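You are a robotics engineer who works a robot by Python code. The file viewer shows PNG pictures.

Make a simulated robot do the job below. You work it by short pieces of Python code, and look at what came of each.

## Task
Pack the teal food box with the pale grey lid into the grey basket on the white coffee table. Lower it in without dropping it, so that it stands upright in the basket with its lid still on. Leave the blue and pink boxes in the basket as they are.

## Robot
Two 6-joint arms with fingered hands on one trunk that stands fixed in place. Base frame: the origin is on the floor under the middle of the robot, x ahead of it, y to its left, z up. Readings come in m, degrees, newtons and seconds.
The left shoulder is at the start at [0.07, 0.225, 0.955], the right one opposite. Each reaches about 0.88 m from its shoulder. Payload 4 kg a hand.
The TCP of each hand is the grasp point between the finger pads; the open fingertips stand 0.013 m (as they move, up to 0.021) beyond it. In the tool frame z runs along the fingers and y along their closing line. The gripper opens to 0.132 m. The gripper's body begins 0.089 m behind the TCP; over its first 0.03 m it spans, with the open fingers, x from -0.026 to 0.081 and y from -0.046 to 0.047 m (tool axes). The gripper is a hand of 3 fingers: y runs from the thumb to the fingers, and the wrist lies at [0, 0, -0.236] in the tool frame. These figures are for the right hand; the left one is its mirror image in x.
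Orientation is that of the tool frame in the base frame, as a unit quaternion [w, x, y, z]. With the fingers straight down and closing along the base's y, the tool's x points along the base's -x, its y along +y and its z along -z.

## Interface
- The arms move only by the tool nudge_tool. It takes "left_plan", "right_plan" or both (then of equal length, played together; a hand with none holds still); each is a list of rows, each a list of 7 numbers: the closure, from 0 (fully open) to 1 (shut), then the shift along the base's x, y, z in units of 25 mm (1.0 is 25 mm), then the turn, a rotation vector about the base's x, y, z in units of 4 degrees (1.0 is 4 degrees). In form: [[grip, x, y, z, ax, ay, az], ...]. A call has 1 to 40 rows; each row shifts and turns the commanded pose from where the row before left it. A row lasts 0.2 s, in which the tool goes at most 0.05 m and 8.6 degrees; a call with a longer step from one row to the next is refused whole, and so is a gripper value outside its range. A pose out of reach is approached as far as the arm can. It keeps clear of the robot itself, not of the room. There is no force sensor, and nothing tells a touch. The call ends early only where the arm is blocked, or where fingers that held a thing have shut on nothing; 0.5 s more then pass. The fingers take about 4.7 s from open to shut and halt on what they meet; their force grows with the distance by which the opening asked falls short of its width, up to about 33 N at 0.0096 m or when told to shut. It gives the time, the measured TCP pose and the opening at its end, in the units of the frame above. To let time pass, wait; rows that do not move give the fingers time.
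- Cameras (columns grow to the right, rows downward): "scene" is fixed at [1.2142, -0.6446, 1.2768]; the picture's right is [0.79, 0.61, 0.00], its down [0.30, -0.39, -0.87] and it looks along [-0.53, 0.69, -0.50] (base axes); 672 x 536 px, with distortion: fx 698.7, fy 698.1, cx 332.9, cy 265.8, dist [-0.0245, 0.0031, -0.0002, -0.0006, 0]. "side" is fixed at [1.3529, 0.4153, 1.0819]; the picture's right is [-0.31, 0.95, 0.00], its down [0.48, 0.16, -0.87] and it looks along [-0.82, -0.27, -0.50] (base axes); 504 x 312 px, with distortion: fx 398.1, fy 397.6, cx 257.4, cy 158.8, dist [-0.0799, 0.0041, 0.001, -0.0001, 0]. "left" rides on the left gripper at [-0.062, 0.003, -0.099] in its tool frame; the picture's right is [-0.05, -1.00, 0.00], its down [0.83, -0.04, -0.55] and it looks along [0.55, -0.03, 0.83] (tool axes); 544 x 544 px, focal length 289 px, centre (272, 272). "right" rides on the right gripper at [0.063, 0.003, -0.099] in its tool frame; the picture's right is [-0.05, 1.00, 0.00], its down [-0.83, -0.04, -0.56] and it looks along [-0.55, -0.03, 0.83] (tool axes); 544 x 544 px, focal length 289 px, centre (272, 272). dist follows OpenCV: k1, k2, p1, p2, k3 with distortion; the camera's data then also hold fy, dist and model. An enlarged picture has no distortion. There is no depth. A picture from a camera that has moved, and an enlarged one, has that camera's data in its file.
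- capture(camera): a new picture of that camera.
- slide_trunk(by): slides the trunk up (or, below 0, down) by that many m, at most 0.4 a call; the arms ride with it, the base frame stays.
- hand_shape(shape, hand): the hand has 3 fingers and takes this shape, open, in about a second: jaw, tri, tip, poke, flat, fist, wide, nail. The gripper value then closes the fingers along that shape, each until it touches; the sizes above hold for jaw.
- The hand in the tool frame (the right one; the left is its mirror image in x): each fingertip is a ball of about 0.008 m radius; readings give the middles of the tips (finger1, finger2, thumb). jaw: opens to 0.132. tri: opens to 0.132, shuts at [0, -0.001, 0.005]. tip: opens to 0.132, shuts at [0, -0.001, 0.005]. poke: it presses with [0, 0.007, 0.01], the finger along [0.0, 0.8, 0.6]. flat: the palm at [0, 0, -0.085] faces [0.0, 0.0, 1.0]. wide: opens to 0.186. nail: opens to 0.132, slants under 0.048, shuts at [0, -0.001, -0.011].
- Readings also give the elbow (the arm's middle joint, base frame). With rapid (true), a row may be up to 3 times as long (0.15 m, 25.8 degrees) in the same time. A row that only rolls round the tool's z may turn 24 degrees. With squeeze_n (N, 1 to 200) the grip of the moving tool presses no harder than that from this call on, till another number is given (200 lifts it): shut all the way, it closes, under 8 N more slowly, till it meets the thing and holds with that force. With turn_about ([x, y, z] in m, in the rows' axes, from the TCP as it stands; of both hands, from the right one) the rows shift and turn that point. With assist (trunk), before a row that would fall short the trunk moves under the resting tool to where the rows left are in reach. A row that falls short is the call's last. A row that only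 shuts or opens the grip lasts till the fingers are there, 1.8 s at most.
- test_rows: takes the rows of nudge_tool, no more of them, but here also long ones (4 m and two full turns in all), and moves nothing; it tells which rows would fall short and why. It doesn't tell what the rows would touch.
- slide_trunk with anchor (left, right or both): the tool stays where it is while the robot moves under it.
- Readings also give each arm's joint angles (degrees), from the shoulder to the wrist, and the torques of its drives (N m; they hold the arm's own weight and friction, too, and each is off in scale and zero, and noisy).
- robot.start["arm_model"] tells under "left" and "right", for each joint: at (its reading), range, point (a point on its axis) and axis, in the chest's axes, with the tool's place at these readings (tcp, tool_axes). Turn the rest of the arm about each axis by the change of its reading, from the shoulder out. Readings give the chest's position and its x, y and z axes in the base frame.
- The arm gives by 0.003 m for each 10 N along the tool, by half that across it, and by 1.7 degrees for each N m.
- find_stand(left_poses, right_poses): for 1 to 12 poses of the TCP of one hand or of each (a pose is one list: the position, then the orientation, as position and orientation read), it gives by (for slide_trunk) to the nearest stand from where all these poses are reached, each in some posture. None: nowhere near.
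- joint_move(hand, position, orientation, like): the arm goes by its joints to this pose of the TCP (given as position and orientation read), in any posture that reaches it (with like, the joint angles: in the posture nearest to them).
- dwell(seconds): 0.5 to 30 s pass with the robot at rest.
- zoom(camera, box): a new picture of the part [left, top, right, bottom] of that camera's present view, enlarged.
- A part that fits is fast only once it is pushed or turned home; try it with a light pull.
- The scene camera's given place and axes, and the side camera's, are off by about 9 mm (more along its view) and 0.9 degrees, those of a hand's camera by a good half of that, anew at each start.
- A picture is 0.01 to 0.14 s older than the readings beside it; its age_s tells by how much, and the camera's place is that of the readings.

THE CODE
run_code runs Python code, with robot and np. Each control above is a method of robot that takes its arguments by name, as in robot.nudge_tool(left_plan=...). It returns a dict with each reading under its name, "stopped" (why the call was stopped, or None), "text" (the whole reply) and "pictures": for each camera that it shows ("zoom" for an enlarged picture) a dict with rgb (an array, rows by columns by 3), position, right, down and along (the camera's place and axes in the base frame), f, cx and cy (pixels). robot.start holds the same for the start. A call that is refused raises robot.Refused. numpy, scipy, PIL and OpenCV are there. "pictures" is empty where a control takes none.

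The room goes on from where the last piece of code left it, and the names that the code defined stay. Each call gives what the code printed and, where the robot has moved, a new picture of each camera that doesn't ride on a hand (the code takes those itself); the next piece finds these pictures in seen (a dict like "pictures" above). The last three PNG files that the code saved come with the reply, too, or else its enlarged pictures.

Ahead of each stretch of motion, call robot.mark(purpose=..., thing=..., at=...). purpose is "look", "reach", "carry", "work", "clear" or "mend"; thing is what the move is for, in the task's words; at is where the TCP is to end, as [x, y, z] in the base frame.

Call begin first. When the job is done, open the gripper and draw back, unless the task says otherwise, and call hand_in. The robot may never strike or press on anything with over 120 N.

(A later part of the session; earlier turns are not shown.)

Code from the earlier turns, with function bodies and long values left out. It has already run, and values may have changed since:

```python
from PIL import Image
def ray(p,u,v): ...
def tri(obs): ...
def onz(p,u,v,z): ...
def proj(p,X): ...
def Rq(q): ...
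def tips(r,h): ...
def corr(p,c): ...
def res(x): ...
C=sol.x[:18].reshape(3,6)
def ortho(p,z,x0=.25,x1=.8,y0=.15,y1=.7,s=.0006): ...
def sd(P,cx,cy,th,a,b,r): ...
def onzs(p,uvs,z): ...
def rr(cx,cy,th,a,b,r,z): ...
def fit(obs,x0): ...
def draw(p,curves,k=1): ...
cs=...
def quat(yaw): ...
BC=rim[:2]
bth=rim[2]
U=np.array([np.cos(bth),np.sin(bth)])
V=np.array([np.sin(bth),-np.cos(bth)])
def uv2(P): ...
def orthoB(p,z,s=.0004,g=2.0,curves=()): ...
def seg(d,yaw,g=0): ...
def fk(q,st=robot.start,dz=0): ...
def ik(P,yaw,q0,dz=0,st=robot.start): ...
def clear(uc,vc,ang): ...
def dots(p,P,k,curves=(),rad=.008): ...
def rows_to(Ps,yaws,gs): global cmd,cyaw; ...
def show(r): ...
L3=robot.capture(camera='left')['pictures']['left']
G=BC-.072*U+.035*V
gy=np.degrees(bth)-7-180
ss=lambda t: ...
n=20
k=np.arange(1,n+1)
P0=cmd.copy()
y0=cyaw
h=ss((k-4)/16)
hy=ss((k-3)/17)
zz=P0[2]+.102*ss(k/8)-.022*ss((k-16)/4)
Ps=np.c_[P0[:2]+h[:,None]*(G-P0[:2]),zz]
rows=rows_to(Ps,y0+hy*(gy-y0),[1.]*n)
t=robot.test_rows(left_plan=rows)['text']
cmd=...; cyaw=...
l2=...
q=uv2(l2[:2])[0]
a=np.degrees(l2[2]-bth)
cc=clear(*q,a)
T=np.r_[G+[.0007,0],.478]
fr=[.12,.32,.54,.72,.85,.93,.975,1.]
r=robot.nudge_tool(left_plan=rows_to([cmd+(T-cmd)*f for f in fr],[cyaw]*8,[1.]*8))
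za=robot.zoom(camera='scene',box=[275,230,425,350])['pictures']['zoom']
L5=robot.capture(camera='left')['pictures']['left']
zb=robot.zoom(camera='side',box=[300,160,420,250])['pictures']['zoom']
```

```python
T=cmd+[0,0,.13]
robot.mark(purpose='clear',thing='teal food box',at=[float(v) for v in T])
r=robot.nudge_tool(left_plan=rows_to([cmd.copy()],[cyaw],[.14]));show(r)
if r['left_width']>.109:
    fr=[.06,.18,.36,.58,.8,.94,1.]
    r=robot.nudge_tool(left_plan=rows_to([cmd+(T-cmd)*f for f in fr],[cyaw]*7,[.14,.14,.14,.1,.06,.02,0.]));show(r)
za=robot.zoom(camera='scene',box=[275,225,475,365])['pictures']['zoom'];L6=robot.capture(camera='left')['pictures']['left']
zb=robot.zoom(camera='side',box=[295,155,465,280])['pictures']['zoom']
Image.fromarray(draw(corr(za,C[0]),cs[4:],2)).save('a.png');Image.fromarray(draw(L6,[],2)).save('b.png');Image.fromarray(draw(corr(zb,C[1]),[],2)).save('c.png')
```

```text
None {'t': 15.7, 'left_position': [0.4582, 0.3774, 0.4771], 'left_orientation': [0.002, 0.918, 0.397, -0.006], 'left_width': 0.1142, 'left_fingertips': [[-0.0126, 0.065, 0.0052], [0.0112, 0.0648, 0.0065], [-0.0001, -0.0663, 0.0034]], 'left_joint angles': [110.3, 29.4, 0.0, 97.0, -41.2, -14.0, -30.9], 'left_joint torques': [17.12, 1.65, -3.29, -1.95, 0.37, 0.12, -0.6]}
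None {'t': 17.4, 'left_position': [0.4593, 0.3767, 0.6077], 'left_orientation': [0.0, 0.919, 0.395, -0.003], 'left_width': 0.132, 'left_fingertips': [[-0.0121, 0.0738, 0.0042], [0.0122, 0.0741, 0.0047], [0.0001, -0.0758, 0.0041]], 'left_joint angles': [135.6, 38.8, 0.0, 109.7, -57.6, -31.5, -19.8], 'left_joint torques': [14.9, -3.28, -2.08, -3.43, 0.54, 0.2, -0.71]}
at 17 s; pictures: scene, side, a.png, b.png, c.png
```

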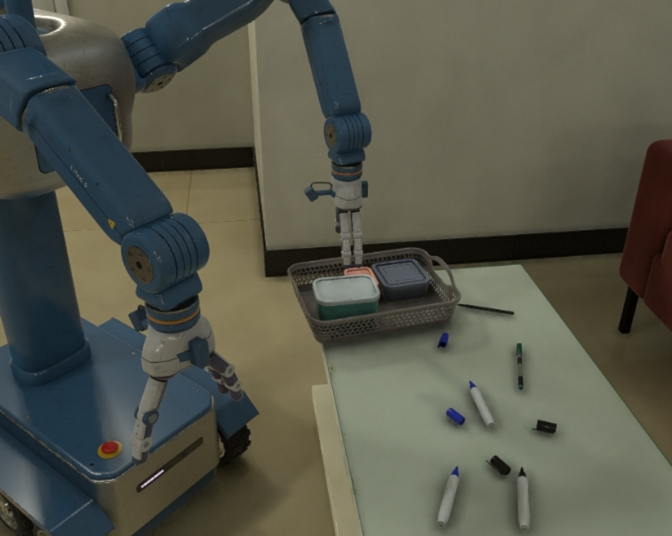

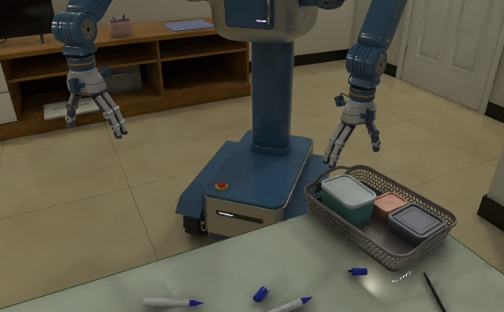

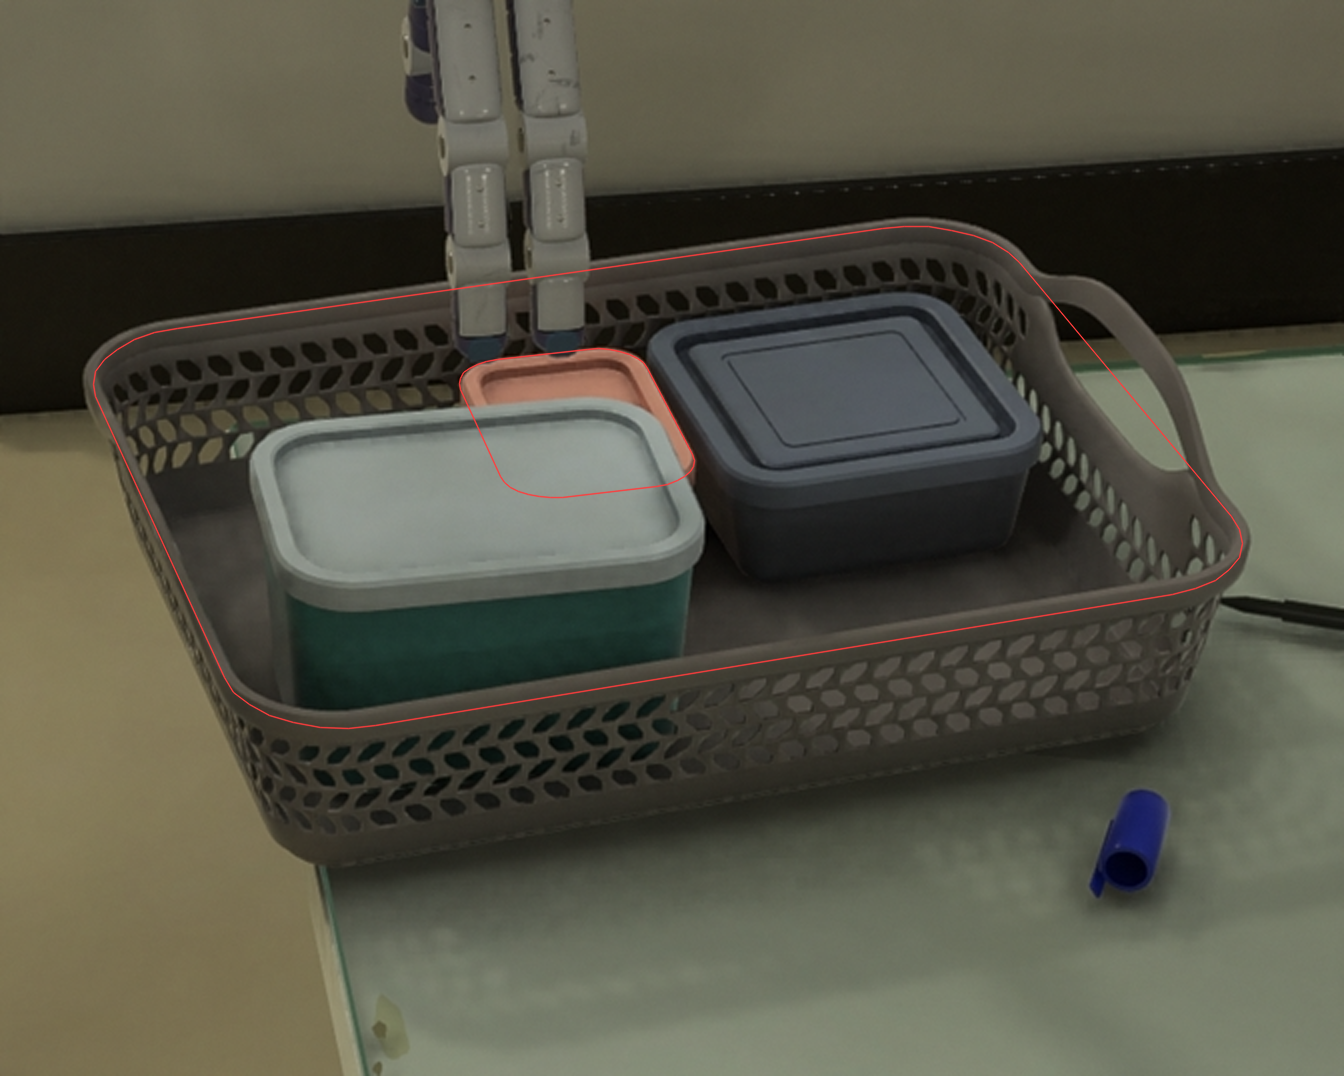

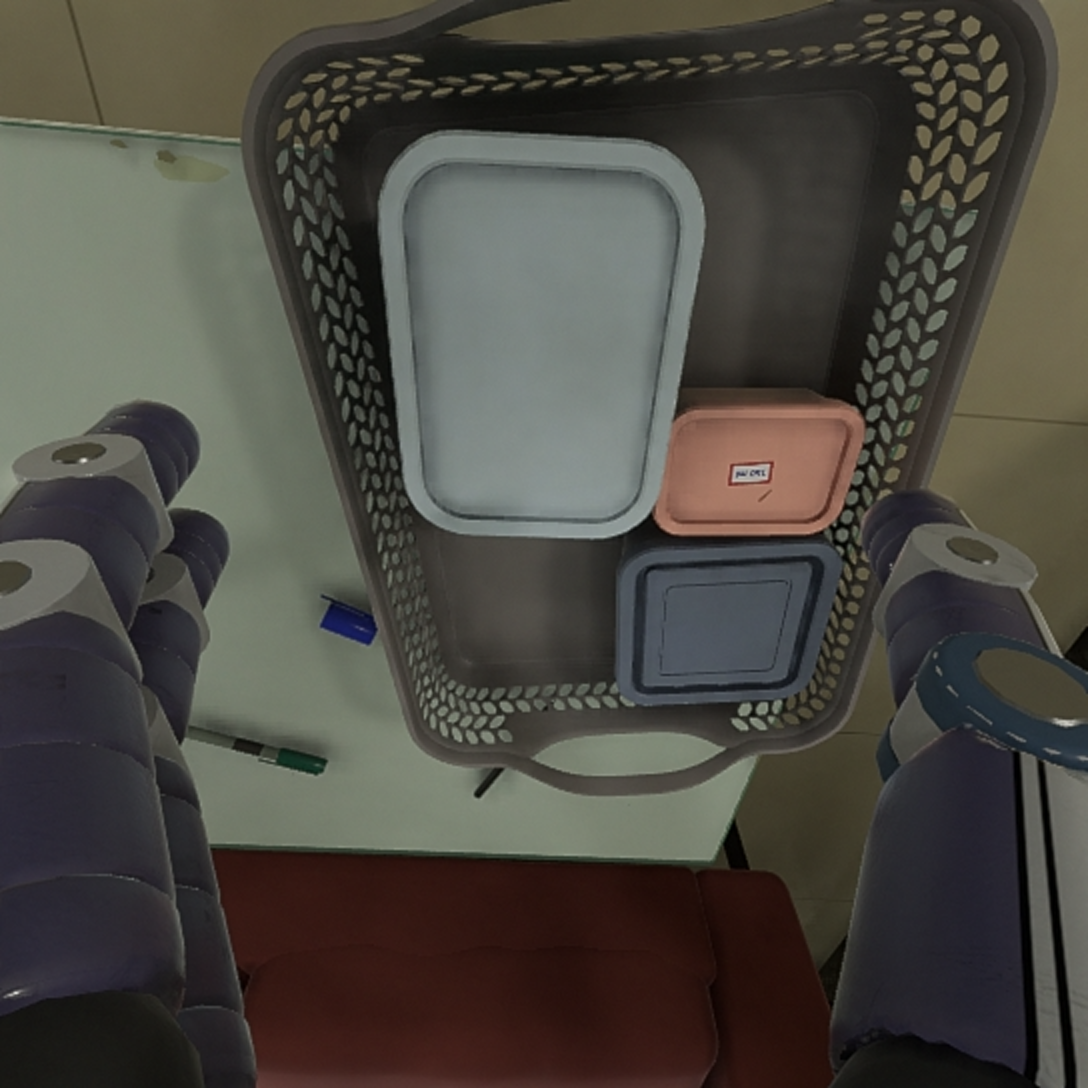

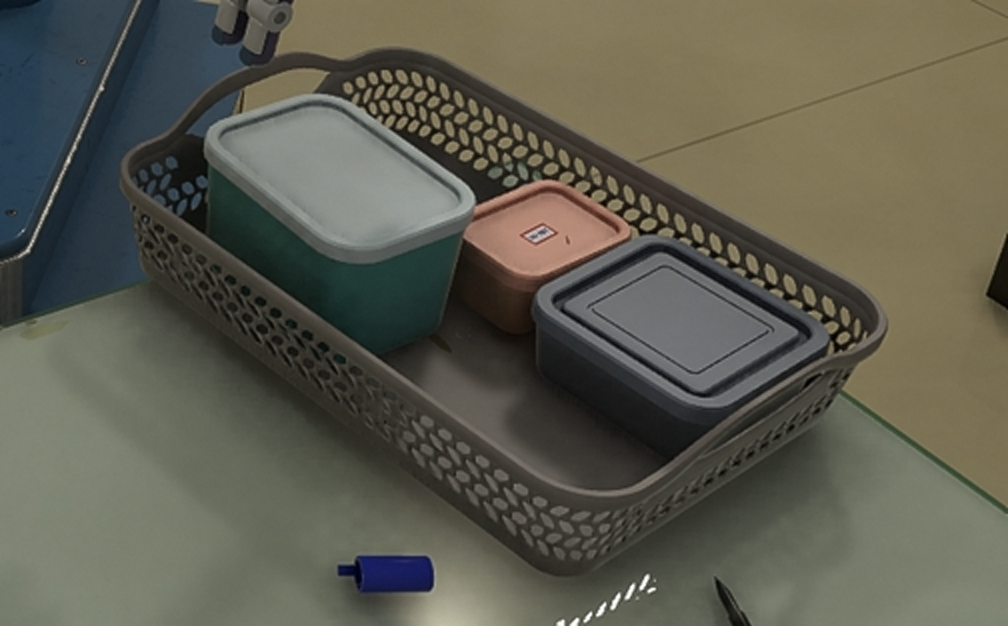

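Request:
hand_in()

```text
Handed in.
```

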